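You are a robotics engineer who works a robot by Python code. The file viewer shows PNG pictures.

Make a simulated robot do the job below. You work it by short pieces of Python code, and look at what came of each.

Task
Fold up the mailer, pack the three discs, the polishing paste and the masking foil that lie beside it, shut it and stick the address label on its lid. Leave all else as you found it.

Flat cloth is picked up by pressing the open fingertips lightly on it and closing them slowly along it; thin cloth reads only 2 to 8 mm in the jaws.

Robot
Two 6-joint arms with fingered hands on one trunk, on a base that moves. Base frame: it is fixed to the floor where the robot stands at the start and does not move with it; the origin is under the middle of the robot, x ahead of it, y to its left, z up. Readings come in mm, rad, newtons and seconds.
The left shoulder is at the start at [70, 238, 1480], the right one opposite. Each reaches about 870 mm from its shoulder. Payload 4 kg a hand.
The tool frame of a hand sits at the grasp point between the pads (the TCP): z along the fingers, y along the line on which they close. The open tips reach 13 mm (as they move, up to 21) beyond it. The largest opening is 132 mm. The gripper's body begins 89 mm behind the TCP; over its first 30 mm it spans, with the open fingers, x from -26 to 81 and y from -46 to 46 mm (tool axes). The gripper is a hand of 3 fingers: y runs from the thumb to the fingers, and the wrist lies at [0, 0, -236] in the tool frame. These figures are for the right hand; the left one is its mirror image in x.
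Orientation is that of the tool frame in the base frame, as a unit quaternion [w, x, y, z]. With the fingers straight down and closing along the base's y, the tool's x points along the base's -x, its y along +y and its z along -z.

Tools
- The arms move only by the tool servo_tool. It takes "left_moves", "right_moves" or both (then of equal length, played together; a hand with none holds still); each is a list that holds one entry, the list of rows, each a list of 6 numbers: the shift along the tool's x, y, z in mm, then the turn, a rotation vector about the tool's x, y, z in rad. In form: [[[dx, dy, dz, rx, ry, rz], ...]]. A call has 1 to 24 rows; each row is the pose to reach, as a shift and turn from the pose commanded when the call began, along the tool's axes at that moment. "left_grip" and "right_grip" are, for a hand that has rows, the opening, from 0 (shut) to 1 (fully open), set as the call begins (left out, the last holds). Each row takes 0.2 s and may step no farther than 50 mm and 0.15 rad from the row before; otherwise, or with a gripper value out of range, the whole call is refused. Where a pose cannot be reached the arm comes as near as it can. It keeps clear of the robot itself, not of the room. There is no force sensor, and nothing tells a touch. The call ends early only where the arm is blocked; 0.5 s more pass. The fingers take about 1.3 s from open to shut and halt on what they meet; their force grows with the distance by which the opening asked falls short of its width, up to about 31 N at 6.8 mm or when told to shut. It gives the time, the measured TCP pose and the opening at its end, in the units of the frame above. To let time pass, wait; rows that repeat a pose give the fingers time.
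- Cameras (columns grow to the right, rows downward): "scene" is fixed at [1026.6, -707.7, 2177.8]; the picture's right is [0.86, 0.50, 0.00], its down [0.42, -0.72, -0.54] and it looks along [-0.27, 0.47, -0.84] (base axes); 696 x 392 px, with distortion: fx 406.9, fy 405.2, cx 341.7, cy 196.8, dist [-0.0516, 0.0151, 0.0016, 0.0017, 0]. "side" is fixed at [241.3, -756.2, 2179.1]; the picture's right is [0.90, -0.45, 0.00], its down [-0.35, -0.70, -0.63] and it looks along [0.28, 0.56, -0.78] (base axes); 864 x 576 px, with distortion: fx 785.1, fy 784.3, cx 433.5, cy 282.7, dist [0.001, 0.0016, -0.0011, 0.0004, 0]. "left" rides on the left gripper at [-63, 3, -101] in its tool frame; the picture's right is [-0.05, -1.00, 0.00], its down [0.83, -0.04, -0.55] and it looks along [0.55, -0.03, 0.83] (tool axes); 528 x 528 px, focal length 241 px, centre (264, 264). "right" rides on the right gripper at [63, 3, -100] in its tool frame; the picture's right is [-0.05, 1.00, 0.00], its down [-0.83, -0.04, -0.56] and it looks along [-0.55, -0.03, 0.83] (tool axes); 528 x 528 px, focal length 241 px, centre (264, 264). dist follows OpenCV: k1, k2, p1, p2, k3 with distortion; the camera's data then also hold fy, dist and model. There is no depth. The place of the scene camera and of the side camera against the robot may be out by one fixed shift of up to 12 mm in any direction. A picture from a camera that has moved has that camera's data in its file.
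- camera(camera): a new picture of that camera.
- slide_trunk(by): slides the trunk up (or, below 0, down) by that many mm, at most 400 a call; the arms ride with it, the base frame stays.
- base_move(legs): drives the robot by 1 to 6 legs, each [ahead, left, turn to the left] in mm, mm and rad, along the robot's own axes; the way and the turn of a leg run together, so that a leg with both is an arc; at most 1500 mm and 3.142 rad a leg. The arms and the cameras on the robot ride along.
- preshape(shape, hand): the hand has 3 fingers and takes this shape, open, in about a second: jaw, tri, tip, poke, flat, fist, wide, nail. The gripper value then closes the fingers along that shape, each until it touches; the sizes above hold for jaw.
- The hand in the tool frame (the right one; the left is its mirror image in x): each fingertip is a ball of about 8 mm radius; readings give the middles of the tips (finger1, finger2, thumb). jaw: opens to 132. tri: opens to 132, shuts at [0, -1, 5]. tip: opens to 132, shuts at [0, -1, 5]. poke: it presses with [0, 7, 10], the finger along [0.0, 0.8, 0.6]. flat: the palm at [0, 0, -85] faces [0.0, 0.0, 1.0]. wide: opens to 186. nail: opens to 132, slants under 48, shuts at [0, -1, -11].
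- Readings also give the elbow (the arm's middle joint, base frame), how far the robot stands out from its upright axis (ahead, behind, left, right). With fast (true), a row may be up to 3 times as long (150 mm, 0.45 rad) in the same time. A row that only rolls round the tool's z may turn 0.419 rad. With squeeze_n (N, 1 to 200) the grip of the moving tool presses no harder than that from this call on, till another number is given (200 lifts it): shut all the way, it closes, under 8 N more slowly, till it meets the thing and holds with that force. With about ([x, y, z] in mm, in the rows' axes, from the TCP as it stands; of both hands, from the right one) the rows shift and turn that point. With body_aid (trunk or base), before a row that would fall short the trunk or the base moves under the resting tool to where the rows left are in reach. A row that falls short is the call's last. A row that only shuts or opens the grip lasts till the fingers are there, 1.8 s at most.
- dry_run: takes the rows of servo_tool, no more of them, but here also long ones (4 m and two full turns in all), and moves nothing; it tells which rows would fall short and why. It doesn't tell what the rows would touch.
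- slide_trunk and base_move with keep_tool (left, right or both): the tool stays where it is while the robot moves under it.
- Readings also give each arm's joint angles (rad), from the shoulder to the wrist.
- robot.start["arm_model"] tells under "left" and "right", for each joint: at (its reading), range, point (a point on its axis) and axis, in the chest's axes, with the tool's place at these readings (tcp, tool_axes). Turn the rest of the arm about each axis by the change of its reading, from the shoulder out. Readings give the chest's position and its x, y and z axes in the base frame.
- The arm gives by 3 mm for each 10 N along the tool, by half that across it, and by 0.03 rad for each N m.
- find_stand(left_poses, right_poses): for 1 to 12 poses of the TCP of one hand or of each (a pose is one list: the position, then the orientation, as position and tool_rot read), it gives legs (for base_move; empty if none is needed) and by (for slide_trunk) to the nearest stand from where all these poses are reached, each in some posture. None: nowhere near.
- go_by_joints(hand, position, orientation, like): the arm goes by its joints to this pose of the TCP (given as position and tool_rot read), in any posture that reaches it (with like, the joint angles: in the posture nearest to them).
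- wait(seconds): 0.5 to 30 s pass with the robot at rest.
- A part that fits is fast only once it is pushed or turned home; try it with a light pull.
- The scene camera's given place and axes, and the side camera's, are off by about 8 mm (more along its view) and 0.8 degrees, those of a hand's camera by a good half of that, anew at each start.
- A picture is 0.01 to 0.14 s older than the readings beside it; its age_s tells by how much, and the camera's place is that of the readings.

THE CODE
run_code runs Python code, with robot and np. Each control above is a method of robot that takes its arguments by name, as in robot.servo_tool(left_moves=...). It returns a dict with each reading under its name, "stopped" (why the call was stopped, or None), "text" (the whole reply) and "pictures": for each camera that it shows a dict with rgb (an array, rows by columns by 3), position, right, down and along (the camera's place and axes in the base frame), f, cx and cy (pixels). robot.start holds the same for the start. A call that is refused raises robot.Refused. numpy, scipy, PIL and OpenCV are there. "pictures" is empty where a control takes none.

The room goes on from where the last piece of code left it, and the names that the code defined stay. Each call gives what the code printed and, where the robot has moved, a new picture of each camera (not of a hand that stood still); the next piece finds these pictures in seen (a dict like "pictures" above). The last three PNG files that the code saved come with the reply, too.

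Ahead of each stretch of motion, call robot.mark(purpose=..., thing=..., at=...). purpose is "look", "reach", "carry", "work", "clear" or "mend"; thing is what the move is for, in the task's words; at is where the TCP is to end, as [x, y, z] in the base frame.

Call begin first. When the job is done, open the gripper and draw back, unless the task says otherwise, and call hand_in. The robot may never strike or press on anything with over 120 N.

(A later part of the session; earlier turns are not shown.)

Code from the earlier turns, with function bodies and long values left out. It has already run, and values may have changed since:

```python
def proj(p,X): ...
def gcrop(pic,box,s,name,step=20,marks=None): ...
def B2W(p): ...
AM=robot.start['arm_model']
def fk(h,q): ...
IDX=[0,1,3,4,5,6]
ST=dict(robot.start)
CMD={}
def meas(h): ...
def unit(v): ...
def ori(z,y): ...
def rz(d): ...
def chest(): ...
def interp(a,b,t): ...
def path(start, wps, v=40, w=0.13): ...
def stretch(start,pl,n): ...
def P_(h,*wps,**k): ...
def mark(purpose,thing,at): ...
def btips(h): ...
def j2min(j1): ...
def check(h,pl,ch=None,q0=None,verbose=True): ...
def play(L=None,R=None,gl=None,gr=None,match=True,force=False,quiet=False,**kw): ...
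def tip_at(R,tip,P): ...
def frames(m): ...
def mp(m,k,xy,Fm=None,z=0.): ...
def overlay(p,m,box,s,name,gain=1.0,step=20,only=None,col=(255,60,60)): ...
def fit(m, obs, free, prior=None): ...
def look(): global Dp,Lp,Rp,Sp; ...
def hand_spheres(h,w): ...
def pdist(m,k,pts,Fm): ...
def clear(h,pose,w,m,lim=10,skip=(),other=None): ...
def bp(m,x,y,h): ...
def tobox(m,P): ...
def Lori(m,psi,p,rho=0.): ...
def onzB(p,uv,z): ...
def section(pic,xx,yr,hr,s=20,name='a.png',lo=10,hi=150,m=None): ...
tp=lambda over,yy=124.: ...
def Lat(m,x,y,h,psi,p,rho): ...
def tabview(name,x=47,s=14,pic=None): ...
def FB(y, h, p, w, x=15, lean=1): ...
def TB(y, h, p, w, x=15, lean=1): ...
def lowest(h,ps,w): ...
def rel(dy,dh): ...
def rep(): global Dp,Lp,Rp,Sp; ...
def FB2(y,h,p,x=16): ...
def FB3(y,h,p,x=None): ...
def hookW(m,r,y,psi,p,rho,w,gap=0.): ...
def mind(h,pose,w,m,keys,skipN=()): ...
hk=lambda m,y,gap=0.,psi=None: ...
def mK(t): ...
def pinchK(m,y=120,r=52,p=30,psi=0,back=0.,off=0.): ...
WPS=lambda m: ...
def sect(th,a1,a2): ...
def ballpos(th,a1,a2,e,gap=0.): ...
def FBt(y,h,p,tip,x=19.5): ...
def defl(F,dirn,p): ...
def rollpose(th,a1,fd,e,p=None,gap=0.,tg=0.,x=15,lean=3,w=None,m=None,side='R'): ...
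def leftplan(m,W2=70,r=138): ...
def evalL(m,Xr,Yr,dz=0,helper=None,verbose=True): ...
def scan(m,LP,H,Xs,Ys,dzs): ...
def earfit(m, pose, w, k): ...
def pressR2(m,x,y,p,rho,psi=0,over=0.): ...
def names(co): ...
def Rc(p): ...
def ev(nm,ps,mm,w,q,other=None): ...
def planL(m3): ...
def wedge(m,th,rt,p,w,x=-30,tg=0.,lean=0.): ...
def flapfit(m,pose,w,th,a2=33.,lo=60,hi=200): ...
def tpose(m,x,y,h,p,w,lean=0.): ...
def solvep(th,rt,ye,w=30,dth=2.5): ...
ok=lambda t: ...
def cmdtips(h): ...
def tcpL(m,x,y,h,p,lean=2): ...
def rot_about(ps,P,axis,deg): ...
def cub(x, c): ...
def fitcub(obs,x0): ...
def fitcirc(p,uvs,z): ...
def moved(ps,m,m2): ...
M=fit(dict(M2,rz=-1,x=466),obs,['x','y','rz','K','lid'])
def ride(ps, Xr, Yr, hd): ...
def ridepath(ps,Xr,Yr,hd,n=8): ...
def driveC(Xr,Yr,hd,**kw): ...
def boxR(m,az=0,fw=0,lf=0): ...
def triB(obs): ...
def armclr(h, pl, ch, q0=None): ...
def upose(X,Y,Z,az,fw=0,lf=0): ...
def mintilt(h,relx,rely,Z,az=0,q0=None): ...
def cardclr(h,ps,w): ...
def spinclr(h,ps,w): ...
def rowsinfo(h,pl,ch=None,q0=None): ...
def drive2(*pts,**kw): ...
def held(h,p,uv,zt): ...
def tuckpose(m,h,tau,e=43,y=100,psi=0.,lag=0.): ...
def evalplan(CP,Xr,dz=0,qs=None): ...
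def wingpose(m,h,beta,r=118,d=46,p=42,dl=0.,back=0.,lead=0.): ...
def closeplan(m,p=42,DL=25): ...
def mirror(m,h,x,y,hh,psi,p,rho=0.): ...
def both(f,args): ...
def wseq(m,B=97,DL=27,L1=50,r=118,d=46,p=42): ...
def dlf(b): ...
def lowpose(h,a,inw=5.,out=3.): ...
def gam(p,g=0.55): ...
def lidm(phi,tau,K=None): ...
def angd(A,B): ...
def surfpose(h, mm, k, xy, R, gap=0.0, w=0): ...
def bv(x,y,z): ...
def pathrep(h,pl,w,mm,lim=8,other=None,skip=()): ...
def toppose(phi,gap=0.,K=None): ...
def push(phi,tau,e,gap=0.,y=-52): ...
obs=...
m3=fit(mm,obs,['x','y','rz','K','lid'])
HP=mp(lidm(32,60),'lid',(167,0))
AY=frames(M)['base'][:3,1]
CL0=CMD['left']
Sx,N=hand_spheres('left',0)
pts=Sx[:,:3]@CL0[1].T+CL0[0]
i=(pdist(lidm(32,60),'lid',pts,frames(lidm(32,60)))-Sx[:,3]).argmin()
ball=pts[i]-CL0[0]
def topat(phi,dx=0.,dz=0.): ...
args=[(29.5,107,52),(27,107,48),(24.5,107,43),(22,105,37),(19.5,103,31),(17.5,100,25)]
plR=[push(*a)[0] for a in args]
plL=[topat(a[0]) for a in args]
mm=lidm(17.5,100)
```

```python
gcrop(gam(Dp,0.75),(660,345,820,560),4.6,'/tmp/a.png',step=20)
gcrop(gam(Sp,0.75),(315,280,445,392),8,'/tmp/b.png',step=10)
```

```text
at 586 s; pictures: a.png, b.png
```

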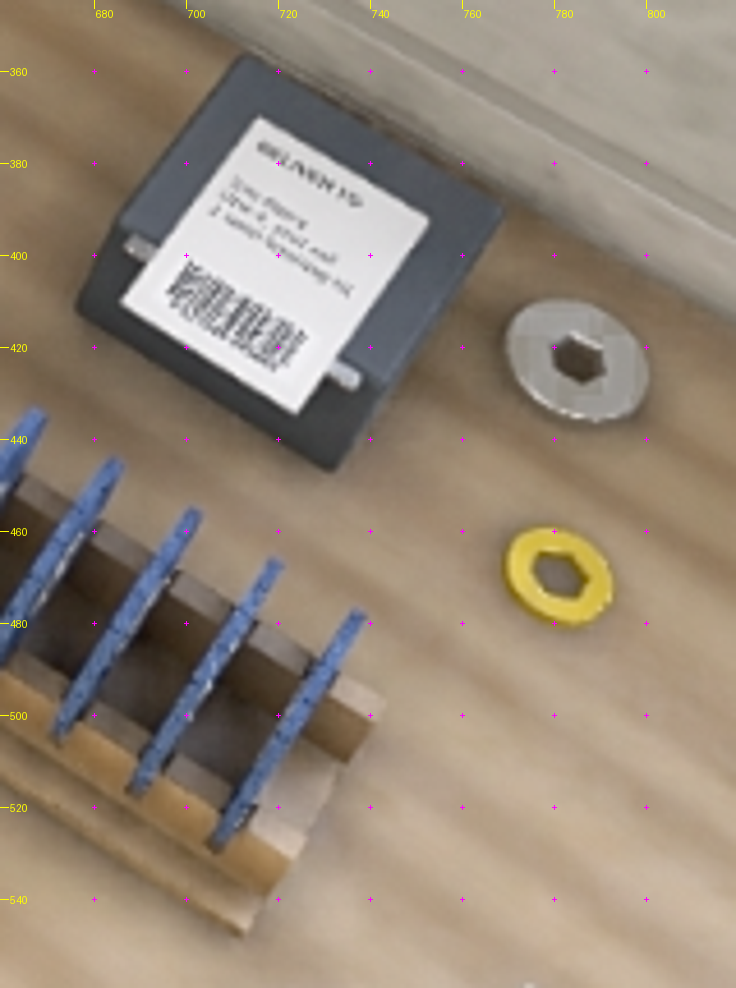

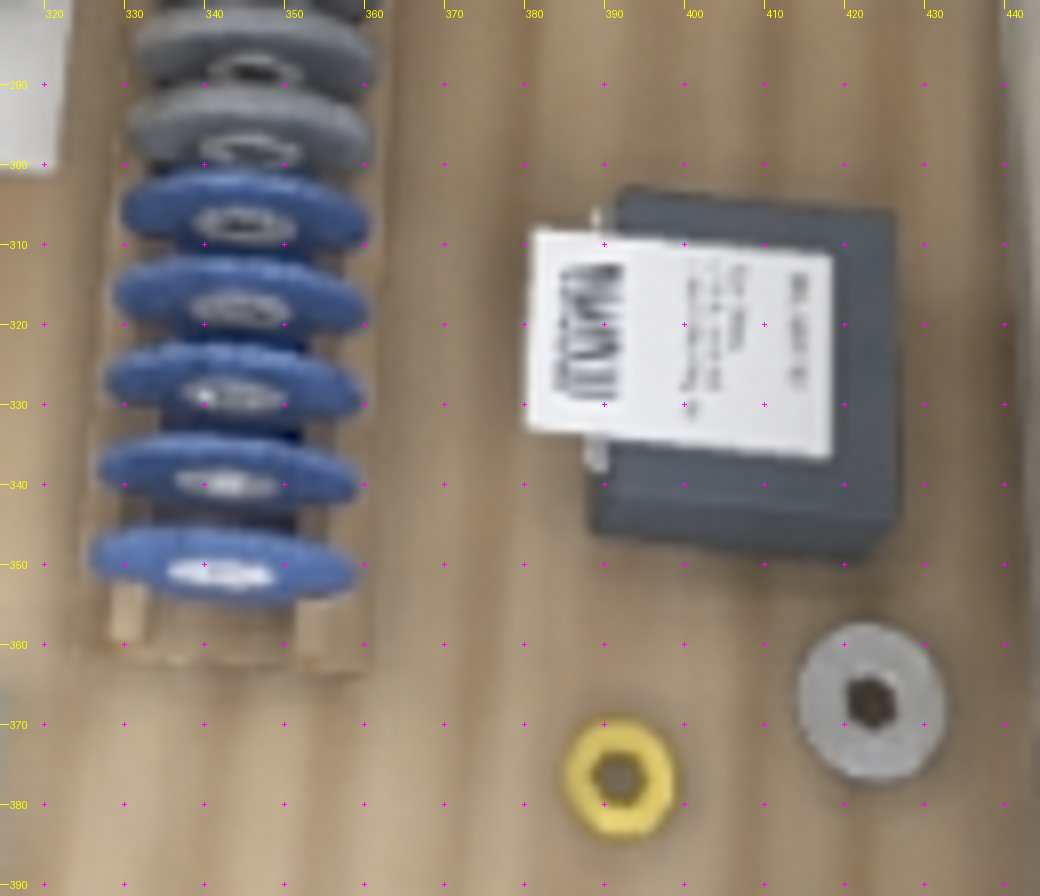

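```python
pts={'FL':((686,410),(381,308.2)),'FR':((724,434.3),(380,333.2)),'BL':((715.5,369.8),(418.5,311.3)),'BR':((752.8,392.2),(418.3,336.6)),
'rodR':((737,427.3),(389,338.3)),'rodL':((687,396.8),(389,305.5)),'boxTFR':((744,428),(391,341)),'boxBFR':((732,447),(388,346.3)),'boxTFL':((685.5,392.5),(391.7,302.7)),'boxTBR':((769,389.5),(427,344.5))}
for k,(a,b) in pts.items(): print(k,*triB([(Dp,a),(Sp,b)]))
# last blue disc: centre from the scene picture (hub) and the side picture (middle of the edge-on view)
print('disc',*triB([(Dp,(722,503)),(Sp,(342.3,350))]))
print('disc2',*triB([(Dp,(704.5,491.5)),(Sp,(343,339))]))
for z in (905,915,925): print(z,onzB(Sp,(325.7,349),z).round(0),onzB(Sp,(359,351.5),z).round(0))
print('washer',onzB(Dp,(785,422.5),860).round(0),'ring',onzB(Dp,(781,469.5),860).round(0))
gcrop(gam(Sp,0.75),(240,300,360,392),8,'/tmp/b.png',step=10)
gcrop(gam(Dp,0.75),(540,420,864,576),3,'/tmp/a.png',step=20)
```

```text
FL [ 774.  -676.9  928.2] [0.5 0.5]
FR [ 773.4 -752.9  926. ] [0.5 0.5]
BL [ 890.  -677.6  926.1] [0.5 0.5]
BR [ 888.4 -754.3  925.7] [0.1 0.1]
rodR [ 801.  -765.2  925.8] [1.1 1.1]
rodL [ 798.7 -666.   929.8] [1.3 1.3]
boxTFR [ 806.4 -774.5  928.5] [0.1 0.1]
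boxBFR [ 805.4 -774.4  856.9] [0.4 0.4]
boxTFL [ 806.4 -657.9  929.6] [0.3 0.3]
boxTBR [ 914.2 -775.   923.9] [0.1 0.1]
disc [ 663.8 -808.2  906.7] [0.7 0.7]
disc2 [ 663.5 -775.6  907.3] [0.3 0.3]
905 [ 614. -808.  905.] [ 714. -807.  905.]
915 [ 615. -810.  915.] [ 714. -809.  915.]
925 [ 615. -812.  925.] [ 713. -811.  925.]
washer [ 915. -829.  860.] ring [ 818. -863.  860.]
at 586 s; pictures: b.png, a.png
```

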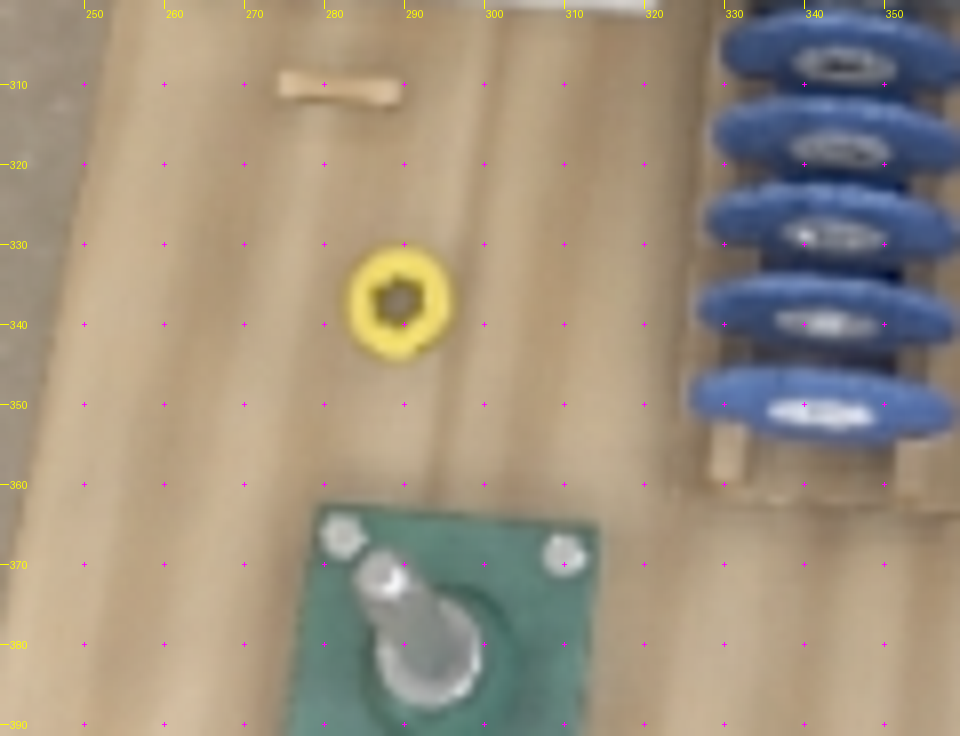

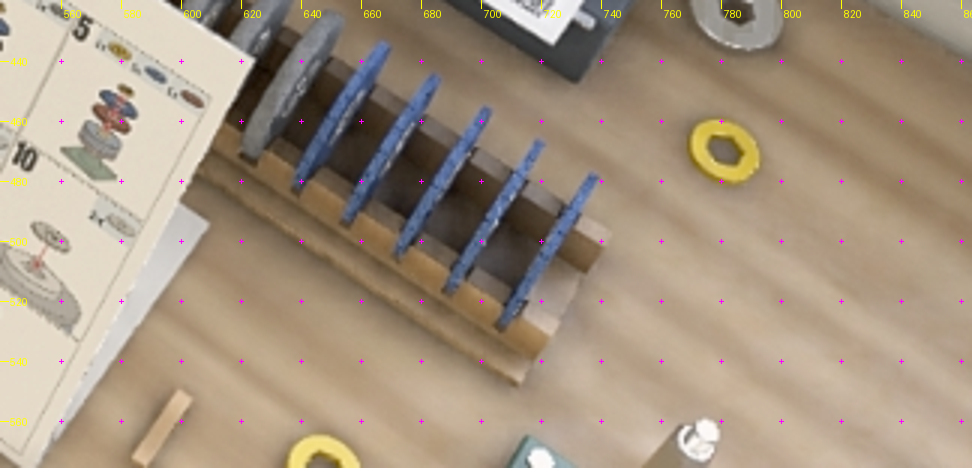

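```python
def boxd(P,lo,hi): return np.linalg.norm(np.maximum(0,np.maximum(np.array(lo)-P,P-np.array(hi))),axis=1)
def obst(P):
    o={}
    o['disp']=boxd(P,(806,-775,850),(915,-657,925.5))
    o['rod']=np.hypot(np.hypot(P[:,0]-800,P[:,2]-922),np.maximum(0,np.maximum(-767-P[:,1],P[:,1]+665)))-4
    o['discs']=np.hypot(np.maximum(0,np.hypot(P[:,0]-664,P[:,2]-909)-50),np.maximum(0,np.maximum(-813-P[:,1],P[:,1]+450)))
    o['rack']=boxd(P,(608,-836,850),(722,-440,888))
    o['spindle']=np.hypot(np.maximum(0,np.hypot(P[:,0]-525,P[:,1]+904)-16),np.maximum(0,P[:,2]-1120))
    o['bench']=boxd(P,(354.5,-1224,800),(968,733,852))
    o['wall']=968-P[:,0]
    for nm,(a,b,y0,y1) in {'satin':((391,852),(539,1114),-650,-224),'satinb':((590,852),(539,1114),-650,-224),'green':((728,852),(877,1116),-373,47)}.items():
        a=np.array(a,float);b=np.array(b,float);u=unit(b-a); t=np.clip((P[:,[0,2]]-a)@u,0,np.linalg.norm(b-a))
        o[nm]=np.hypot(np.linalg.norm(P[:,[0,2]]-(a+t[:,None]*u),axis=1),np.maximum(0,np.maximum(P[:,1]-y1,y0-P[:,1])))
    return o
def handobs(h,ps,w,lim=15):
    Sx,N=hand_spheres(h,w); P=Sx[:,:3]@ps[1].T+ps[0]; out=[]
    for k,d in obst(P).items():
        d=d-Sx[:,3]; i=d.argmin()
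        if d[i]<lim: out.append('%s:%s %.0f'%(k,N[i],d[i]))
    return out
def armobs(h,q,ch):
    cp,cR=ch; P=fk(h,q)[2]@cR.T+cp
    S_=[(P[3],72),(P[5],62)]+[(P[3]+(P[5]-P[3])*t,50) for t in np.linspace(0,1,9)]+[(P[1]+(P[3]-P[1])*t,55) for t in np.linspace(0,1,7)]
    C=np.array([s[0] for s in S_]); r=np.array([s[1] for s in S_]); o={k:(d-r).min() for k,d in obst(C).items()}; k=min(o,key=o.get); return k,o[k]
def labori(g,p,roll=0.):
    g,p=np.radians([g,p]); z=np.array([np.sin(g)*np.cos(p),np.cos(g)*np.cos(p),-np.sin(p)]); y=np.array([np.sin(g)*np.sin(p),np.cos(g)*np.sin(p),np.cos(p)])
    return ori(z,y)@rz(roll)
def labpose(g,p,T=(785.5,-736,926.5),roll=0.):
    # thumb ball under the label at T
    R=labori(g,p,roll); b=8.3/np.cos(np.radians(p)); return tip_at(R,(0,-b,4.5),np.array(T)-[0,0,8.3]),R
for g in (10,20,28,35,45):
    for p in (25,30,35,40):
        ps=labpose(g,p); f=[(ps[0]+ps[1]@np.array([x,8.3/np.cos(np.radians(p)),4.5])).round(0)[:2].tolist() for x in (12,-12)]
        print(g,p,'fingers',f,handobs('right',ps,4),'| open',handobs('right',ps,22))
```

```text
10 25 fingers [[775.0, -726.0], [799.0, -730.0]] ['disp:ftip 4', 'rod:ftip 2', 'discs:cam 10'] | open ['disp:ftip 11', 'rod:ttip 8', 'discs:cam 10']
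10 30 fingers [[775.0, -724.0], [799.0, -729.0]] ['disp:ftip 4', 'rod:ftip 1'] | open ['disp:ftip 11', 'rod:tmid 7']
10 35 fingers [[776.0, -722.0], [799.0, -727.0]] ['disp:ftip 3', 'rod:ftip 1'] | open ['disp:ftip 10', 'rod:tmid 6']
10 40 fingers [[776.0, -720.0], [800.0, -724.0]] ['disp:ftip 3', 'rod:ftip 0'] | open ['disp:ftip 8', 'rod:tmid 5']
20 25 fingers [[777.0, -725.0], [799.0, -733.0]] ['disp:ftip 4', 'rod:ftip 2', 'discs:cam 3'] | open ['disp:ftip 11', 'rod:ttip 8', 'discs:cam 3']
20 30 fingers [[778.0, -723.0], [800.0, -731.0]] ['disp:ftip 3', 'rod:ftip 1', 'discs:cam 11'] | open ['disp:ftip 10', 'rod:ttip 8', 'discs:cam 11']
20 35 fingers [[778.0, -721.0], [801.0, -729.0]] ['disp:ftip 3', 'rod:ftip 1'] | open ['disp:ftip 9', 'rod:ttip 8']
20 40 fingers [[779.0, -719.0], [802.0, -727.0]] ['disp:ftip 2', 'rod:ftip 0'] | open ['disp:ftip 8', 'rod:ttip 7']
28 25 fingers [[779.0, -724.0], [800.0, -735.0]] ['disp:ftip 4', 'rod:ftip 2', 'discs:cam -0'] | open ['disp:ftip 11', 'rod:ttip 9', 'discs:cam -0']
28 30 fingers [[779.0, -722.0], [801.0, -733.0]] ['disp:ftip 3', 'rod:ftip 1', 'discs:cam 9'] | open ['disp:ftip 10', 'rod:ttip 9', 'discs:cam 9']
28 35 fingers [[780.0, -720.0], [802.0, -731.0]] ['disp:ftip 2', 'rod:ftip 1'] | open ['disp:ftip 9', 'rod:ttip 8']
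28 40 fingers [[781.0, -718.0], [803.0, -729.0]] ['disp:ftip 1', 'rod:ftip 0'] | open ['disp:ftip 8', 'rod:ttip 8']
35 25 fingers [[780.0, -723.0], [800.0, -737.0]] ['disp:ftip 4', 'rod:ftip 2', 'discs:cam -2'] | open ['disp:ftip 11', 'rod:ttip 9', 'discs:cam -2']
35 30 fingers [[781.0, -721.0], [801.0, -735.0]] ['disp:ftip 3', 'rod:ftip 1', 'discs:cam 7'] | open ['disp:ftip 10', 'rod:ttip 9', 'discs:cam 7']
35 35 fingers [[782.0, -720.0], [802.0, -733.0]] ['disp:ftip 2', 'rod:ftip 1'] | open ['disp:ftip 9', 'rod:ttip 9']
35 40 fingers [[784.0, -718.0], [803.0, -731.0]] ['disp:ftip 1', 'rod:ftip 1'] | open ['disp:ftip 8', 'rod:ftip 8']
45 25 fingers [[782.0, -722.0], [799.0, -739.0]] ['disp:ftip 4', 'rod:ftip 2', 'discs:palm -12'] | open ['disp:ftip 11', 'rod:ttip 10', 'discs:palm -12']
45 30 fingers [[784.0, -721.0], [801.0, -738.0]] ['disp:ftip 3', 'rod:ftip 1', 'discs:palm -3'] | open ['disp:ftip 10', 'rod:ftip 9', 'discs:palm -3']
45 35 fingers [[785.0, -719.0], [802.0, -736.0]] ['disp:ftip 2', 'rod:ftip 1', 'discs:palm 7'] | open ['disp:ftip 9', 'rod:ftip 9', 'discs:palm 7']
45 40 fingers [[787.0, -718.0], [804.0, -735.0]] ['disp:ftip 1', 'rod:ftip 1'] | open ['disp:ftip 8', 'rod:ftip 8']
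at 586 s; pictures: none, as the robot has not moved
```

```python
G0,P0_=30,33
gp=labpose(G0,P0_); print(gp[0].round(1),handobs('right',gp,4,20))
hdg=np.array([np.sin(np.radians(G0)),np.cos(np.radians(G0)),0])
test=[(gp[0]+np.array([0,-70,150]),gp[1]),(gp[0]+np.array([-3,-55,0]),gp[1]),gp,(gp[0]+np.array([-30,0,100]),gp[1])]
res=[]
for Xc in (150,200,240):
  for Yc in (-400,-500,-560,-620,-700,-800,-880):
    for hd in (0,15,30):
      for dz in (0,-80,-160):
        ch=(np.array([Xc,Yc,1479.+dz]),rz(hd)); q=np.array([0.8,0.,0,0.8,1.3,-1.3,-1.]); we=0;ws=9;wc=1e9;j6=0;el=9
        for ps in test:
            e,_,q=check('right',[ps],ch=ch,q0=q,verbose=False); we=max(we,e); ws=min(ws,q[1]-j2min(q[0])); k,c=armobs('right',q,ch); j6=max(j6,abs(q[5])); el=min(el,q[3])
            if c<wc: wc,wk=c,k
        if we<0.5 and ws>0.03 and wc>15 and el>0.45 and j6<1.93: res.append((Xc,Yc,hd,dz,round(ws,2),wk,round(wc),round(j6,2),round(el,2)))
for r_ in res: print(r_)
```

```text
[ 786.3 -734.6  929. ] ['disp:ftip 2', 'rod:ftip 1', 'discs:cam 14']
(150, -800, 30, -160, np.float64(0.59), 'spindle', 24, np.float64(1.01), np.float64(1.76))
(200, -800, 30, -80, np.float64(0.47), 'spindle', 20, np.float64(0.87), np.float64(1.69))
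(240, -800, 30, -80, np.float64(0.44), 'spindle', 24, np.float64(0.86), np.float64(1.8))
at 586 s; pictures: none, as the robot has not moved
```

```python
def evalstand(Xc,Yc,hd,dz,test):
    ch=(np.array([Xc,Yc,1479.+dz]),rz(hd)); q=np.array([0.6,0.1,0,0.9,1.0,-1.3,-1.]); we=0;ws=9;wc=1e9;j6=0;el=9
    for ps in test:
        e,_,q=check('right',[ps],ch=ch,q0=q,verbose=False); we=max(we,e); ws=min(ws,q[1]-j2min(q[0])); k,c=armobs('right',q,ch); j6=max(j6,abs(q[5])); el=min(el,q[3])
        if c<wc: wc,wk=c,k
    return we,ws,wk,wc,j6,el
for Xc in (60,110,160,210):
  for hd in (0,15):
    t='X%d hd%d: '%(Xc,hd)
    for Yc in (-380,-440,-500,-560,-620,-700,-780,-860):
        we,ws,wk,wc,j6,el=evalstand(Xc,Yc,hd,0,test)
        t+='\n     Y%d e%.0f s%.2f %s %.0f j6 %.2f el %.2f'%(Yc,we,ws,wk,wc,j6,el) if we<3 else ' x'
    print(t)
```

```text
X60 hd0:  x x x x x x x x
X60 hd15:  x x x x x x x x
X110 hd0:  x x x x x x x x
X110 hd15:  x x x x
     Y-620 e0 s0.51 spindle -28 j6 1.06 el 0.52
     Y-700 e0 s0.38 spindle -32 j6 1.06 el 0.69
     Y-780 e0 s0.21 spindle -19 j6 1.06 el 0.61
     Y-860 e1 s0.05 spindle 7 j6 1.04 el 0.19
X160 hd0:  x x x x
     Y-620 e0 s0.27 spindle -26 j6 1.26 el 0.48
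     Y-700 e0 s0.08 spindle -28 j6 1.24 el 0.59
     Y-780 e0 s-0.10 spindle -8 j6 1.21 el 0.41 x
X160 hd15:  x x
     Y-500 e0 s0.68 spindle -18 j6 1.16 el 0.47
     Y-560 e0 s0.60 spindle -37 j6 1.03 el 0.78
     Y-620 e0 s0.50 spindle -45 j6 0.96 el 0.93
     Y-700 e0 s0.35 spindle -38 j6 1.00 el 1.03
     Y-780 e0 s0.19 spindle -25 j6 1.06 el 0.98
     Y-860 e0 s-0.01 spindle -8 j6 1.08 el 0.83
X210 hd0:  x x
     Y-500 e0 s0.47 spindle -19 j6 1.28 el 0.54
     Y-560 e0 s0.36 spindle -37 j6 1.25 el 0.79
     Y-620 e0 s0.24 spindle -47 j6 1.25 el 0.92
     Y-700 e0 s0.07 spindle -48 j6 1.26 el 0.97
     Y-780 e0 s-0.14 spindle -33 j6 1.26 el 0.89 x
X210 hd15:  x
     Y-440 e0 s0.80 spindle -8 j6 1.22 el 0.53
     Y-500 e0 s0.73 spindle -30 j6 1.05 el 0.87
     Y-560 e0 s0.63 spindle -42 j6 0.95 el 1.05
     Y-620 e0 s0.52 spindle -43 j6 0.89 el 1.17
     Y-700 e0 s0.34 spindle -33 j6 0.94 el 1.25
     Y-780 e0 s0.15 spindle -23 j6 1.04 el 1.21
     Y-860 e0 s-0.08 spindle -9 j6 1.11 el 1.09
at 586 s; pictures: none, as the robot has not moved
```

```python
print('spindle top',*triB([(Dp,(774,565)),(Sp,(287.7,371.5))]))
out=[]
for g,p in ((10,28),(10,35),(18,33),(18,40),(25,36),(25,42)):
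    gp=labpose(g,p); test=[(gp[0]+np.array([0,-32,130]),gp[1]),(gp[0]+np.array([-3,-32,0]),gp[1]),gp,(gp[0]+np.array([-15,0,40]),gp[1])]
    best=[]
    for Xc in (160,200,235):
      for hd in (0,12,25):
        for Yc in (-460,-540,-620,-700,-780,-860,-920):
          for dz in (0,-80):
            we,ws,wk,wc,j6,el=evalstand(Xc,Yc,hd,dz,test)
            if we<0.5 and ws>0.03 and el>0.4 and j6<1.93: best.append((round(wc),wk,Xc,Yc,hd,dz,round(float(ws),2),round(float(el),2)))
    best.sort(reverse=True); print(g,p,handobs('right',gp,4,20)); [print('   ',b) for b in best[:4]]; print('    left-most:',[b for b in best if b[3]>=-700 and b[0]>8][:4])
```

```text
spindle top [ 530.3 -904.8 1068.9] [0.1 0.1]
10 28 ['disp:ftip 4', 'rod:ftip 1', 'discs:cam 14']
    (59, 'spindle', 235, -920, 25, 0, 0.13, 0.98)
    (57, 'spindle', 235, -920, 25, -80, 0.13, 1.36)
    (57, 'spindle', 200, -920, 25, 0, 0.17, 0.78)
    (56, 'spindle', 235, -860, 25, -80, 0.29, 1.45)
    left-most: [(44, 'spindle', 235, -700, 25, -80, 0.71, 1.48), (31, 'spindle', 200, -700, 25, -80, 0.69, 1.34), (21, 'spindle', 235, -700, 25, 0, 0.58, 1.12), (14, 'spindle', 235, -540, 25, 0, 0.82, 0.73)]
10 35 ['disp:ftip 3', 'rod:ftip 1']
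    (49, 'spindle', 235, -920, 25, 0, 0.1, 1.07)
    (49, 'spindle', 200, -920, 25, 0, 0.14, 0.89)
    (49, 'spindle', 160, -920, 25, 0, 0.2, 0.58)
    (44, 'spindle', 235, -860, 25, -80, 0.26, 1.5)
    left-most: [(40, 'spindle', 235, -460, 25, 0, 0.93, 0.56), (39, 'spindle', 235, -700, 25, -80, 0.71, 1.57), (26, 'spindle', 200, -700, 25, -80, 0.69, 1.43), (21, 'spindle', 235, -700, 25, 0, 0.58, 1.25)]
18 33 ['disp:ftip 3', 'rod:ftip 1', 'discs:cam 17']
    (36, 'spindle', 235, -780, 25, -80, 0.46, 1.64)
    (35, 'spindle', 235, -700, 25, -80, 0.7, 1.64)
    (34, 'spindle', 235, -920, 25, 0, 0.07, 1.15)
    (33, 'spindle', 200, -920, 25, 0, 0.11, 0.99)
    left-most: [(35, 'spindle', 235, -700, 25, -80, 0.7, 1.64), (23, 'spindle', 200, -700, 25, -80, 0.69, 1.52), (12, 'spindle', 235, -700, 25, 0, 0.57, 1.32), (9, 'spindle', 160, -700, 25, -80, 0.66, 1.36)]
18 40 ['disp:ftip 2', 'rod:ftip 0']
    (30, 'spindle', 200, -460, 25, 0, 0.94, 0.73)
    (28, 'spindle', 160, -920, 25, 0, 0.13, 0.82)
    (26, 'spindle', 235, -700, 25, -80, 0.69, 1.7)
    (26, 'spindle', 200, -920, 25, 0, 0.08, 1.05)
    left-most: [(30, 'spindle', 200, -460, 25, 0, 0.94, 0.73), (26, 'spindle', 235, -700, 25, -80, 0.69, 1.7), (17, 'spindle', 200, -460, 12, 0, 0.72, 0.51), (14, 'spindle', 200, -700, 25, -80, 0.67, 1.58)]
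25 36 ['disp:ftip 2', 'rod:ftip 1', 'discs:cam 20']
    (20, 'spindle', 235, -700, 25, -80, 0.68, 1.74)
    (16, 'spindle', 235, -780, 25, -80, 0.41, 1.73)
    (16, 'spindle', 160, -460, 25, 0, 0.89, 0.43)
    (15, 'spindle', 200, -920, 25, 0, 0.05, 1.1)
    left-most: [(20, 'spindle', 235, -700, 25, -80, 0.68, 1.74), (16, 'spindle', 160, -460, 25, 0, 0.89, 0.43), (11, 'spindle', 200, -700, 25, -80, 0.67, 1.63)]
25 42 ['disp:ftip 1', 'rod:ftip 0']
    (22, 'spindle', 160, -460, 25, 0, 0.92, 0.69)
    (15, 'spindle', 200, -460, 0, 0, 0.54, 0.42)
    (13, 'spindle', 235, -700, 25, -80, 0.66, 1.78)
    (12, 'spindle', 160, -920, 25, 0, 0.07, 0.93)
    left-most: [(22, 'spindle', 160, -460, 25, 0, 0.92, 0.69), (15, 'spindle', 200, -460, 0, 0, 0.54, 0.42), (13, 'spindle', 235, -700, 25, -80, 0.66, 1.78)]
at 586 s; pictures: none, as the robot has not moved
```

```python
mk=lambda p,zs:[proj(p,B2W(np.array([[530,-905,z]])))[0] for z in zs]
zs=(860,900,1000,1050,1070,1090,1120)
gcrop(gam(Dp,0.9),(730,530,830,576),10,'/tmp/a.png',step=10,marks=mk(Dp,zs))
gcrop(gam(Sp,0.9),(270,355,320,392),18,'/tmp/b.png',step=10,marks=mk(Sp,zs))
print(np.round(mk(Dp,zs),1).tolist(),np.round(mk(Sp,zs),1).tolist())
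```

```text
[[731.3, 611.0], [738.6, 603.2], [758.6, 581.7], [769.6, 569.9], [774.3, 564.9], [779.0, 559.8], [786.4, 551.8]] [[294.8, 382.9], [293.6, 381.0], [290.2, 375.7], [288.3, 372.8], [287.5, 371.5], [286.7, 370.2], [285.4, 368.2]]
at 586 s; pictures: a.png, b.png
```

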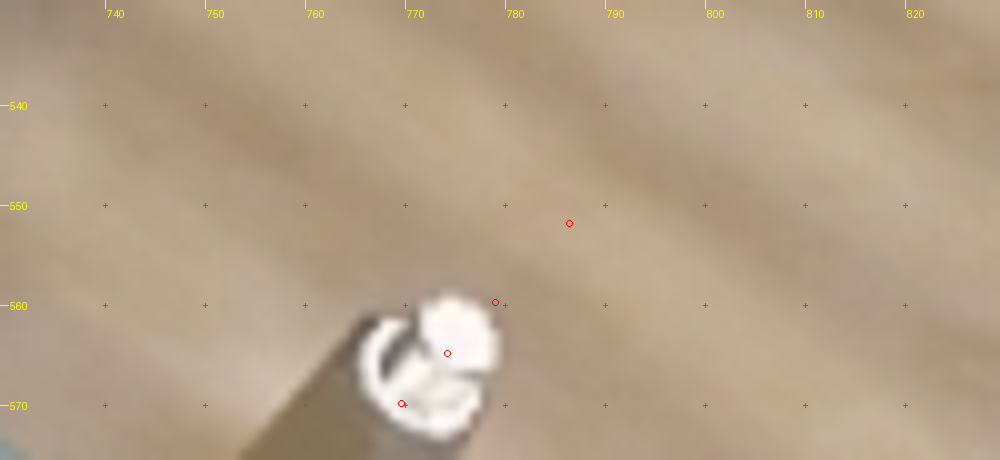

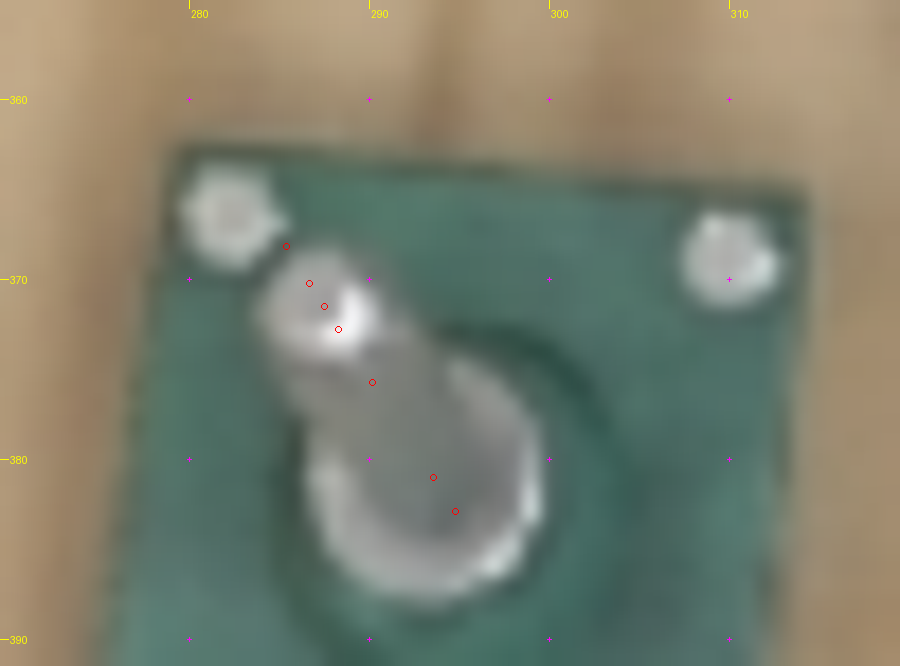

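```python
_obst0=obst
def obst(P):
    o=_obst0(P); o['spindle']=np.hypot(np.maximum(0,np.hypot(P[:,0]-529,P[:,1]+904)-12),np.maximum(0,P[:,2]-1080)); return o
for g,p in ((18,33),(22,35),(26,36)):
    gp=labpose(g,p); test=[(gp[0]+np.array([0,-32,130]),gp[1]),(gp[0]+np.array([-3,-32,0]),gp[1]),gp,(gp[0]+np.array([-15,0,40]),gp[1])]
    print(g,p,handobs('right',gp,4,25))
    for Xc in (150,190,225):
      for hd in (0,12,22):
        t='  X%d hd%2d '%(Xc,hd)
        for Yc in (-420,-480,-540,-600,-660,-720):
            we,ws,wk,wc,j6,el=evalstand(Xc,Yc,hd,0,test)
            t+='| %d: '%Yc+('%s%3.0f s%.1f el%.1f '%(wk[:2],wc,ws,el) if we<0.5 else '       x         ')
        print(t)
```

```text
18 33 ['disp:ftip 3', 'rod:ftip 1', 'discs:cam 17']
  X150 hd 0 | -420:        x         | -480:        x         | -540:        x         | -600:        x         | -660:        x         | -720:        x         
  X150 hd12 | -420:        x         | -480:        x         | -540:        x         | -600: sp 27 s0.5 el0.3 | -660: sp 23 s0.4 el0.6 | -720: sp 24 s0.3 el0.6 
  X150 hd22 | -420:        x         | -480:        x         | -540: sp 39 s0.7 el0.4 | -600: sp 25 s0.7 el0.7 | -660: sp 21 s0.6 el0.8 | -720: sp 22 s0.5 el0.9 
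  X190 hd 0 | -420:        x         | -480:        x         | -540:        x         | -600:        x         | -660: sp 21 s0.2 el0.5 | -720: sp 23 s0.1 el0.5 
  X190 hd12 | -420:        x         | -480:        x         | -540: sp 27 s0.6 el0.6 | -600: sp 16 s0.5 el0.8 | -660: sp 13 s0.4 el0.9 | -720: sp 16 s0.3 el0.9 
  X190 hd22 | -420:        x         | -480: sp 45 s0.8 el0.4 | -540: sp 28 s0.8 el0.8 | -600: sp 21 s0.7 el1.0 | -660: sp 20 s0.6 el1.1 | -720: sp 22 s0.5 el1.1 
  X225 hd 0 | -420:        x         | -480:        x         | -540: sp 21 s0.4 el0.5 | -600: sp 14 s0.3 el0.7 | -660: sp 11 s0.2 el0.8 | -720: sp 14 s0.1 el0.8 
  X225 hd12 | -420:        x         | -480: sp 33 s0.7 el0.6 | -540: sp 18 s0.6 el0.9 | -600: sp 10 s0.5 el1.0 | -660: sp  7 s0.4 el1.1 | -720: sp 10 s0.3 el1.1 
  X225 hd22 | -420:        x         | -480: sp 39 s0.9 el0.7 | -540: sp 29 s0.8 el1.0 | -600: sp 24 s0.7 el1.1 | -660: sp 23 s0.6 el1.2 | -720: sp 25 s0.5 el1.3 
22 35 ['disp:ftip 2', 'rod:ftip 1', 'discs:cam 19']
  X150 hd 0 | -420:        x         | -480:        x         | -540:        x         | -600:        x         | -660:        x         | -720:        x         
  X150 hd12 | -420:        x         | -480:        x         | -540: sp 31 s0.6 el0.3 | -600: sp 20 s0.5 el0.6 | -660: sp 15 s0.4 el0.7 | -720: sp 16 s0.3 el0.8 
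  X150 hd22 | -420:        x         | -480:        x         | -540: sp 27 s0.7 el0.7 | -600: sp 16 s0.7 el0.9 | -660: sp 13 s0.6 el1.0 | -720: sp 13 s0.5 el1.0 
  X190 hd 0 | -420:        x         | -480:        x         | -540: sp 27 s0.4 el0.2 | -600: sp 20 s0.3 el0.6 | -660: sp 16 s0.2 el0.7 | -720: sp 19 s0.1 el0.7 
  X190 hd12 | -420:        x         | -480: sp 35 s0.7 el0.5 | -540: sp 16 s0.6 el0.8 | -600: sp  7 s0.5 el0.9 | -660: sp  4 s0.4 el1.0 | -720: sp  6 s0.3 el1.0 
  X190 hd22 | -420:        x         | -480: sp 35 s0.9 el0.7 | -540: sp 22 s0.8 el0.9 | -600: sp 16 s0.7 el1.1 | -660: sp 13 s0.6 el1.2 | -720: sp 14 s0.5 el1.2 
  X225 hd 0 | -420:        x         | -480: sp 29 s0.5 el0.4 | -540: sp 15 s0.4 el0.7 | -600: sp  6 s0.3 el0.9 | -660: sp  2 s0.2 el0.9 | -720: sp  5 s0.1 el0.9 
  X225 hd12 | -420: sp 45 s0.8 el0.3 | -480: sp 24 s0.7 el0.8 | -540: sp 10 s0.6 el1.0 | -600: sp  3 s0.5 el1.1 | -660: sp  0 s0.4 el1.2 | -720: sp  2 s0.3 el1.2 
  X225 hd22 | -420: sp 51 s0.9 el0.5 | -480: sp 35 s0.9 el0.9 | -540: sp 26 s0.8 el1.1 | -600: sp 20 s0.7 el1.2 | -660: sp 17 s0.6 el1.3 | -720: sp 16 s0.5 el1.3 
26 36 ['disp:ftip 2', 'rod:ftip 1', 'discs:cam 19']
  X150 hd 0 | -420:        x         | -480:        x         | -540:        x         | -600:        x         | -660: sp 23 s0.2 el0.3 | -720:        x         
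  X150 hd12 | -420:        x         | -480:        x         | -540: sp 23 s0.6 el0.6 | -600: sp 11 s0.5 el0.8 | -660: sp  6 s0.4 el0.9 | -720: sp  7 s0.3 el0.9 
  X150 hd22 | -420:        x         | -480: sp 37 s0.8 el0.5 | -540: sp 20 s0.8 el0.8 | -600: sp 11 s0.7 el1.0 | -660: sp  6 s0.6 el1.1 | -720: sp  6 s0.4 el1.1 
  X190 hd 0 | -420:        x         | -480:        x         | -540: sp 22 s0.4 el0.6 | -600: sp 11 s0.3 el0.7 | -660: sp  7 s0.2 el0.8 | -720: sp  9 s0.0 el0.8 
  X190 hd12 | -420:        x         | -480: sp 25 s0.7 el0.7 | -540: sp 10 s0.6 el0.9 | -600: sp  1 s0.5 el1.0 | -660: sp -3 s0.4 el1.1 | -720: sp -2 s0.3 el1.1 
  X190 hd22 | -420: sp 48 s0.9 el0.4 | -480: sp 30 s0.9 el0.8 | -540: sp 19 s0.8 el1.0 | -600: sp 11 s0.7 el1.2 | -660: sp  7 s0.6 el1.2 | -720: sp  6 s0.4 el1.3 
  X225 hd 0 | -420:        x         | -480: sp 23 s0.5 el0.7 | -540: sp  7 s0.4 el0.9 | -600: sp -1 s0.3 el1.0 | -660: sp -4 s0.2 el1.0 | -720: sp -2 s0.0 el1.0 
  X225 hd12 | -420: sp 38 s0.8 el0.6 | -480: sp 18 s0.7 el0.9 | -540: sp  5 s0.6 el1.1 | -600: sp -2 s0.5 el1.2 | -660: sp -6 s0.4 el1.2 | -720: sp -6 s0.2 el1.3 
  X225 hd22 | -420:        x         | -480:        x         | -540: sp 23 s0.8 el1.2 | -600: sp 16 s0.7 el1.3 | -660: sp 11 s0.6 el1.4 | -720: sp  9 s0.4 el1.4
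at 586 s; pictures: none, as the robot has not moved
```

```python
STAND=(205,-470,20); G0,P0_=24,35
gp=labpose(G0,P0_)
trR=ride((gp[0]+np.array([-10,-32,250]),gp[1]),*STAND); print(trR[0].round(0))
p0,R0_=CMD['right']
A=(p0+bv(-22,-14,4),R0_); Bp=(np.array([330,60,1050.]),interp((p0,R0_),(p0,trR[1]),0.45)[1])
plR=P_('right',A+(15,),Bp)
phis=[15.5,13,10,7,4,1.5,-0.6,-1.8,-1.8]
plL=[topat(f) for f in phis]
print(len(plR),len(plL)); check('right',plR+path(Bp,[trR])); check('left',plL)
for f,pl,pr in zip(phis,plL,plR+[plR[-1]]*9): print(f,tobox(M,pl[0]+ball).round(1),clear('left',pl,0,lidm(max(f,-1.3),92),lim=6),clear('right',pr,0,lidm(max(f,-1.3),95),lim=15))
```

```text
[ 455. -238. 1179.]
6 9
right n 15 ikerr 44.3 margin 0.00 self 0.19 |j6|>0.33 jump 0.59 armYmax 75 armZmin 963 q [-0.56, 1.54, 0.0, 1.39, 2.86, -0.98, -1.8]
left n 9 ikerr 0.0 margin 0.37 self 0.12 |j6|>1.43 jump 0.02 armYmax 549 armZmin 1055 q [-0.22, -0.03, 0.0, 1.72, 0.77, -1.43, 0.04]
15.5 [-39.6  59.2 122. ] ['lid:ftip -2'] ['lid:fmid 14', 'tuck:fmid 10']
13 [-41.3  59.2 116.3] ['lid:ftip -2'] []
10 [-43.1  59.2 109.3] ['lid:ftip -2'] []
7 [-44.6  59.2 102.3] ['lid:ftip -2'] []
4 [-45.6  59.2  95.2] ['lid:ftip -2'] []
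1.5 [-46.2  59.2  89.2] ['lid:ftip -2'] []
-0.6 [-46.5  59.2  84.2] ['lid:ftip -2'] []
-1.8 [-46.6  59.2  81.3] ['lid:ftip -3'] []
-1.8 [-46.6  59.2  81.3] ['lid:ftip -3'] []
at 586 s; pictures: none, as the robot has not moved
```

```python
ch=(np.array([STAND[0],STAND[1],1479.]),rz(STAND[2]))
for q0 in ([0.6,0.1,0,0.9,1.0,-1.3,-1.],[0.6,0.5,0,0.9,2.0,-1.0,-1.5]):
    q=np.array(q0)
    for d_ in ((0,0,0),(-3,-32,0),(0,-32,130),(-10,-32,250),(-80,0,250),(-150,60,250)):
        e,_,q=check('right',[(gp[0]+np.array(d_),gp[1])],ch=ch,q0=q,verbose=False); print(d_,'e%.0f'%e,q[IDX].round(2),armobs('right',q,ch))
print(np.array(ST['right_joint angles']).round(2))
check('right',plR)
for ps in path(Bp,[trR]): pass
q=check('right',plR,verbose=False)[2]
for ps in path(Bp,[trR]):
    e,_,q=check('right',[ps],q0=q,verbose=False); print(ps[0].round(0),'e%.0f'%e,q[IDX].round(2))
```

```text
(0, 0, 0) e0 [-0.   0.7  0.9  1.9 -1.1 -1.9] ('spindle', np.float64(30.669324326622814))
(-3, -32, 0) e0 [ 0.   0.7  0.8  2.  -1.1 -1.9] ('spindle', np.float64(33.39036077675131))
(0, -32, 130) e0 [-0.4  1.1  1.4  2.4 -0.9 -1.7] ('spindle', np.float64(133.6500053515025))
(-10, -32, 250) e38 [-0.6  1.5  1.4  2.9 -1.  -1.8] ('wall', np.float64(158.00895763655365))
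(-80, 0, 250) e77 [-0.6  1.5  1.5  2.9 -1.  -1.8] ('wall', np.float64(180.03893907985764))
(-150, 60, 250) e103 [-0.7  1.5  1.8  2.9 -0.8 -1.9] ('spindle', np.float64(147.78633601383208))
(0, 0, 0) e0 [-0.   0.7  0.9  1.9 -1.1 -1.9] ('spindle', np.float64(30.669324326622515))
(-3, -32, 0) e0 [ 0.   0.7  0.8  2.  -1.1 -1.9] ('spindle', np.float64(33.39036077675114))
(0, -32, 130) e0 [-0.4  1.1  1.4  2.4 -0.9 -1.7] ('spindle', np.float64(133.65000535150247))
(-10, -32, 250) e38 [-0.6  1.5  1.4  2.9 -1.  -1.8] ('wall', np.float64(158.00895784428792))
(-80, 0, 250) e77 [-0.6  1.5  1.5  2.9 -1.  -1.8] ('wall', np.float64(180.0389395973276))
(-150, 60, 250) e103 [-0.7  1.5  1.8  2.9 -0.8 -1.9] ('spindle', np.float64(147.7863468630637))
[-0.6  0.   0.   1.6  1.7 -0.9 -0.9]
right n 6 ikerr 0.0 margin 0.34 self 0.19 |j6|>0.58 jump 0.21 armYmax 75 armZmin 963 q [-0.81, 0.68, 0.0, 2.08, 1.85, -0.58, -0.99]
[ 344.   27. 1064.] e0 [-0.8  0.9  2.1  2.1 -0.5 -1.1]
[ 358.   -6. 1079.] e0 [-0.9  1.2  2.1  2.7 -0.3 -1.6]
[ 372.  -39. 1093.] e15 [-0.9  1.3  2.   2.9 -0.4 -1.7]
[ 385.  -72. 1107.] e29 [-0.8  1.4  1.9  2.9 -0.5 -1.7]
[ 399. -105. 1122.] e38 [-0.7  1.4  1.8  2.9 -0.6 -1.7]
[ 413. -139. 1136.] e43 [-0.7  1.4  1.7  2.9 -0.8 -1.7]
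[ 427. -172. 1150.] e44 [-0.6  1.5  1.6  2.9 -0.8 -1.8]
[ 441. -205. 1165.] e43 [-0.6  1.5  1.5  2.9 -0.9 -1.8]
[ 455. -238. 1179.] e38 [-0.6  1.5  1.4  2.9 -1.  -1.8]
at 586 s; pictures: none, as the robot has not moved
```

```python
def relpose(st,rel,R): return np.array([st[0],st[1],0.])+rz(st[2])@np.array(rel,float), rz(st[2])@R
def pathstand(h,st,pl,q0,w=22):
    ch=(np.array([st[0],st[1],1479.]),rz(st[2])); q=np.array(q0); we=0;ws=9;wc=(None,1e9);mar=9;jm=0; rg=np.array(AM[h]['range']); ho=set()
    for i,ps in enumerate(pl):
        qo=q; e,_,q=check(h,[ps],ch=ch,q0=q,verbose=False); we=max(we,e); ws=min(ws,q[1]-j2min(q[0])); c=armobs(h,q,ch)
        if i: jm=max(jm,np.abs(q-qo).max())
        mar=min(mar,np.minimum(q-rg[:,0],rg[:,1]-q)[IDX].min()); wc=c if c[1]<wc[1] else wc; ho|=set(handobs(h,ps,w,12))
    return 'e%.0f s%.2f mar%.2f jump%.2f %s %.0f q%s %s'%(we,ws,mar,jm,wc[0],wc[1],q[IDX].round(2).tolist(),sorted(ho)),q
pre=(gp[0]+np.array([-3,-32,0]),gp[1]); above=(gp[0]+np.array([-10,-32,110]),gp[1])
for st in ((205,-470,20),(200,-520,12),(190,-560,8),(190,-600,4),(200,-620,0),(170,-580,12)):
    rel=rz(-st[2])@(gp[0]-np.array([st[0],st[1],0])); 
    for (rx_,ry_,gg,pp) in ((470,-220,30,22),):
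        tr=relpose(st,(rx_,ry_,1180),labori(gg,pp))
        pl=[tr]+path(tr,[above,pre])
        print(st,rel.round(0),tr[0].round(0),pathstand('right',st,pl,[0.,0.5,0,1.5,1.8,-1.2,-1.5])[0])
st0=(*chest()[0][:2],-1.83)
for rel,psi,p in (((375,60,1190),8,25),((375,100,1190),8,25),((375,100,1190),20,20),((400,120,1190),20,25),((340,120,1190),20,20)):
    ps=relpose(st0,rel,rz(-M['rz'])@Lori(M,psi,p)); e,ym,q=check('left',[ps],verbose=False); st=(190,-580,8)
    print(rel,psi,p,'e%.0f Y%.0f s%.2f'%(e,ym,q[1]-j2min(q[0])),q[IDX].round(2),pathstand('left',st,[relpose(st,rel,rz(-M['rz'])@Lori(M,psi,p))],q)[0])
```

```text
(205, -470, 20) [ 456. -447.  929.] [ 722. -516. 1180.] e0 s0.88 mar0.49 jump0.23 spindle 33 q[0.03, 0.73, 0.77, 1.98, -1.14, -1.94] ['disp:ftip 10', 'rod:ftip 8']
(200, -520, 12) [ 529. -331.  929.] [ 705. -637. 1180.] e0 s0.68 mar0.55 jump0.22 spindle 17 q[0.21, 0.53, 0.83, 1.64, -1.14, -1.8] ['disp:ftip 10', 'rod:ftip 8']
(190, -560, 8) [ 566. -255.  929.] [ 686. -712. 1180.] e0 s0.55 mar0.55 jump0.23 spindle 13 q[0.33, 0.39, 0.8, 1.45, -1.14, -1.76] ['disp:ftip 10', 'rod:ftip 8']
(190, -600, 4) [ 586. -175.  929.] [ 674. -787. 1180.] e0 s0.43 mar0.55 jump0.23 spindle 11 q[0.39, 0.25, 0.79, 1.3, -1.13, -1.72] ['disp:ftip 10', 'rod:ftip 8']
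(200, -620, 0) [ 586. -114.  929.] [ 670. -840. 1180.] e0 s0.33 mar0.55 jump0.23 spindle 10 q[0.42, 0.15, 0.79, 1.2, -1.13, -1.71] ['disp:ftip 10', 'rod:ftip 8']
(170, -580, 12) [ 571. -279.  929.] [ 675. -697. 1180.] e0 s0.57 mar0.55 jump0.23 spindle 14 q[0.31, 0.42, 0.8, 1.5, -1.1, -1.74] ['disp:ftip 10', 'rod:ftip 8']
(375, 60, 1190) 8 25 e0 Y626 s0.36 [-0.1  0.2  2.2  1.3 -1.6  0.6] e0 s0.37 mar0.30 jump0.00 satin 120 q[-0.13, 0.22, 2.21, 1.3, -1.55, 0.57] []
(375, 100, 1190) 8 25 e0 Y702 s0.62 [-0.1  0.5  2.2  1.5 -1.4  0.6] e0 s0.62 mar0.33 jump0.00 satin 121 q[-0.15, 0.47, 2.19, 1.5, -1.39, 0.55] []
(375, 100, 1190) 20 20 e0 Y721 s0.68 [-0.3  0.5  2.3  1.5 -1.1  0.6] e0 s0.68 mar0.24 jump0.00 satin 122 q[-0.34, 0.53, 2.28, 1.49, -1.06, 0.57] []
(400, 120, 1190) 20 25 e0 Y735 s0.73 [-0.2  0.6  2.2  1.5 -1.1  0.7] e0 s0.73 mar0.28 jump0.00 satin 128 q[-0.23, 0.58, 2.23, 1.46, -1.13, 0.66] []
(340, 120, 1190) 20 20 e0 Y798 s0.99 [-0.5  0.8  2.3  1.7 -0.8  0.5] e0 s0.99 mar0.17 jump0.00 satin 144 q[-0.53, 0.84, 2.35, 1.7, -0.77, 0.46] []
at 586 s; pictures: none, as the robot has not moved
```

```python
STAND=(200,-505,14)
trR=relpose(st0,(470,-220,1180),labori(30,22)); trL=relpose(st0,(375,60,1190),rz(-M['rz'])@Lori(M,8,25))
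p0,R0_=CMD['right']
A=(p0+bv(-20,-14,6),R0_); Bp=(np.array([365,110,1060.]),interp((p0,R0_),(p0,trR[1]),0.5)[1])
plR=P_('right',A+(14,),Bp,v=22)
check('right',plR+path(Bp,[trR])); print(len(plR))
plL=[topat(f) for f in phis]
for f,pl,pr in zip(phis,plL,stretch(CMD['right'],plR,9)): print(f,clear('right',pr,0,lidm(max(f,-1.3),95),lim=15,other=('left',pl,0)))
mark('work','mailer (press the lid shut)',plL[-1][0])
play(L=plL,R=plR)
mm=lidm(-1.2,91)
look()
overlay(Lp,mm,(0,0,528,528),2,'/tmp/a.png',gain=1.5,step=50,only=['lid','F'])
overlay(Rp,mm,(0,0,528,528),2,'/tmp/b.png',gain=1.5,step=50,only=['lid','F'])
gcrop(gam(Dp,0.7),(110,190,330,380),4.5,'/tmp/c.png',step=20)
print([tobox(M,t).round(1) for t in btips('left')])
```

```text
right n 14 ikerr 0.0 margin 0.44 self 0.19 |j6|>0.79 jump 0.10 armYmax 75 armZmin 964 q [-0.21, 0.87, 0.0, 1.97, 1.84, -0.85, -1.13]
8
15.5 ['lid:fmid 12', 'tuck:fmid 8']
13 []
10 []
7 []
4 []
1.5 []
-0.6 []
-1.8 []
-1.8 []
left p [399.8 299.6 946.8] cmd-meas [-1.2 -0.8 -0.8] dang 0.4 w 0.1 q [-0.223, -0.023, 0.0, 1.735, 0.784, -1.429, 0.047]
right p [ 363.9  110.7 1062.7] cmd-meas [ 1.1 -0.7 -2.7] dang 0.1 w 0.0 q [-0.634, 0.417, 0.0, 2.021, 1.703, -0.833, -1.047]
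chest [  33.3  250.2 1480.4] [0.03, 0.01, -1.83]
[array([-41.3,  43.6, 100.1]), array([-43.6,  60.2,  82.4]), array([-47.6,  53.1,  92.3])]
at 590 s; pictures: scene, right, left, side, a.png, b.png, c.png
```

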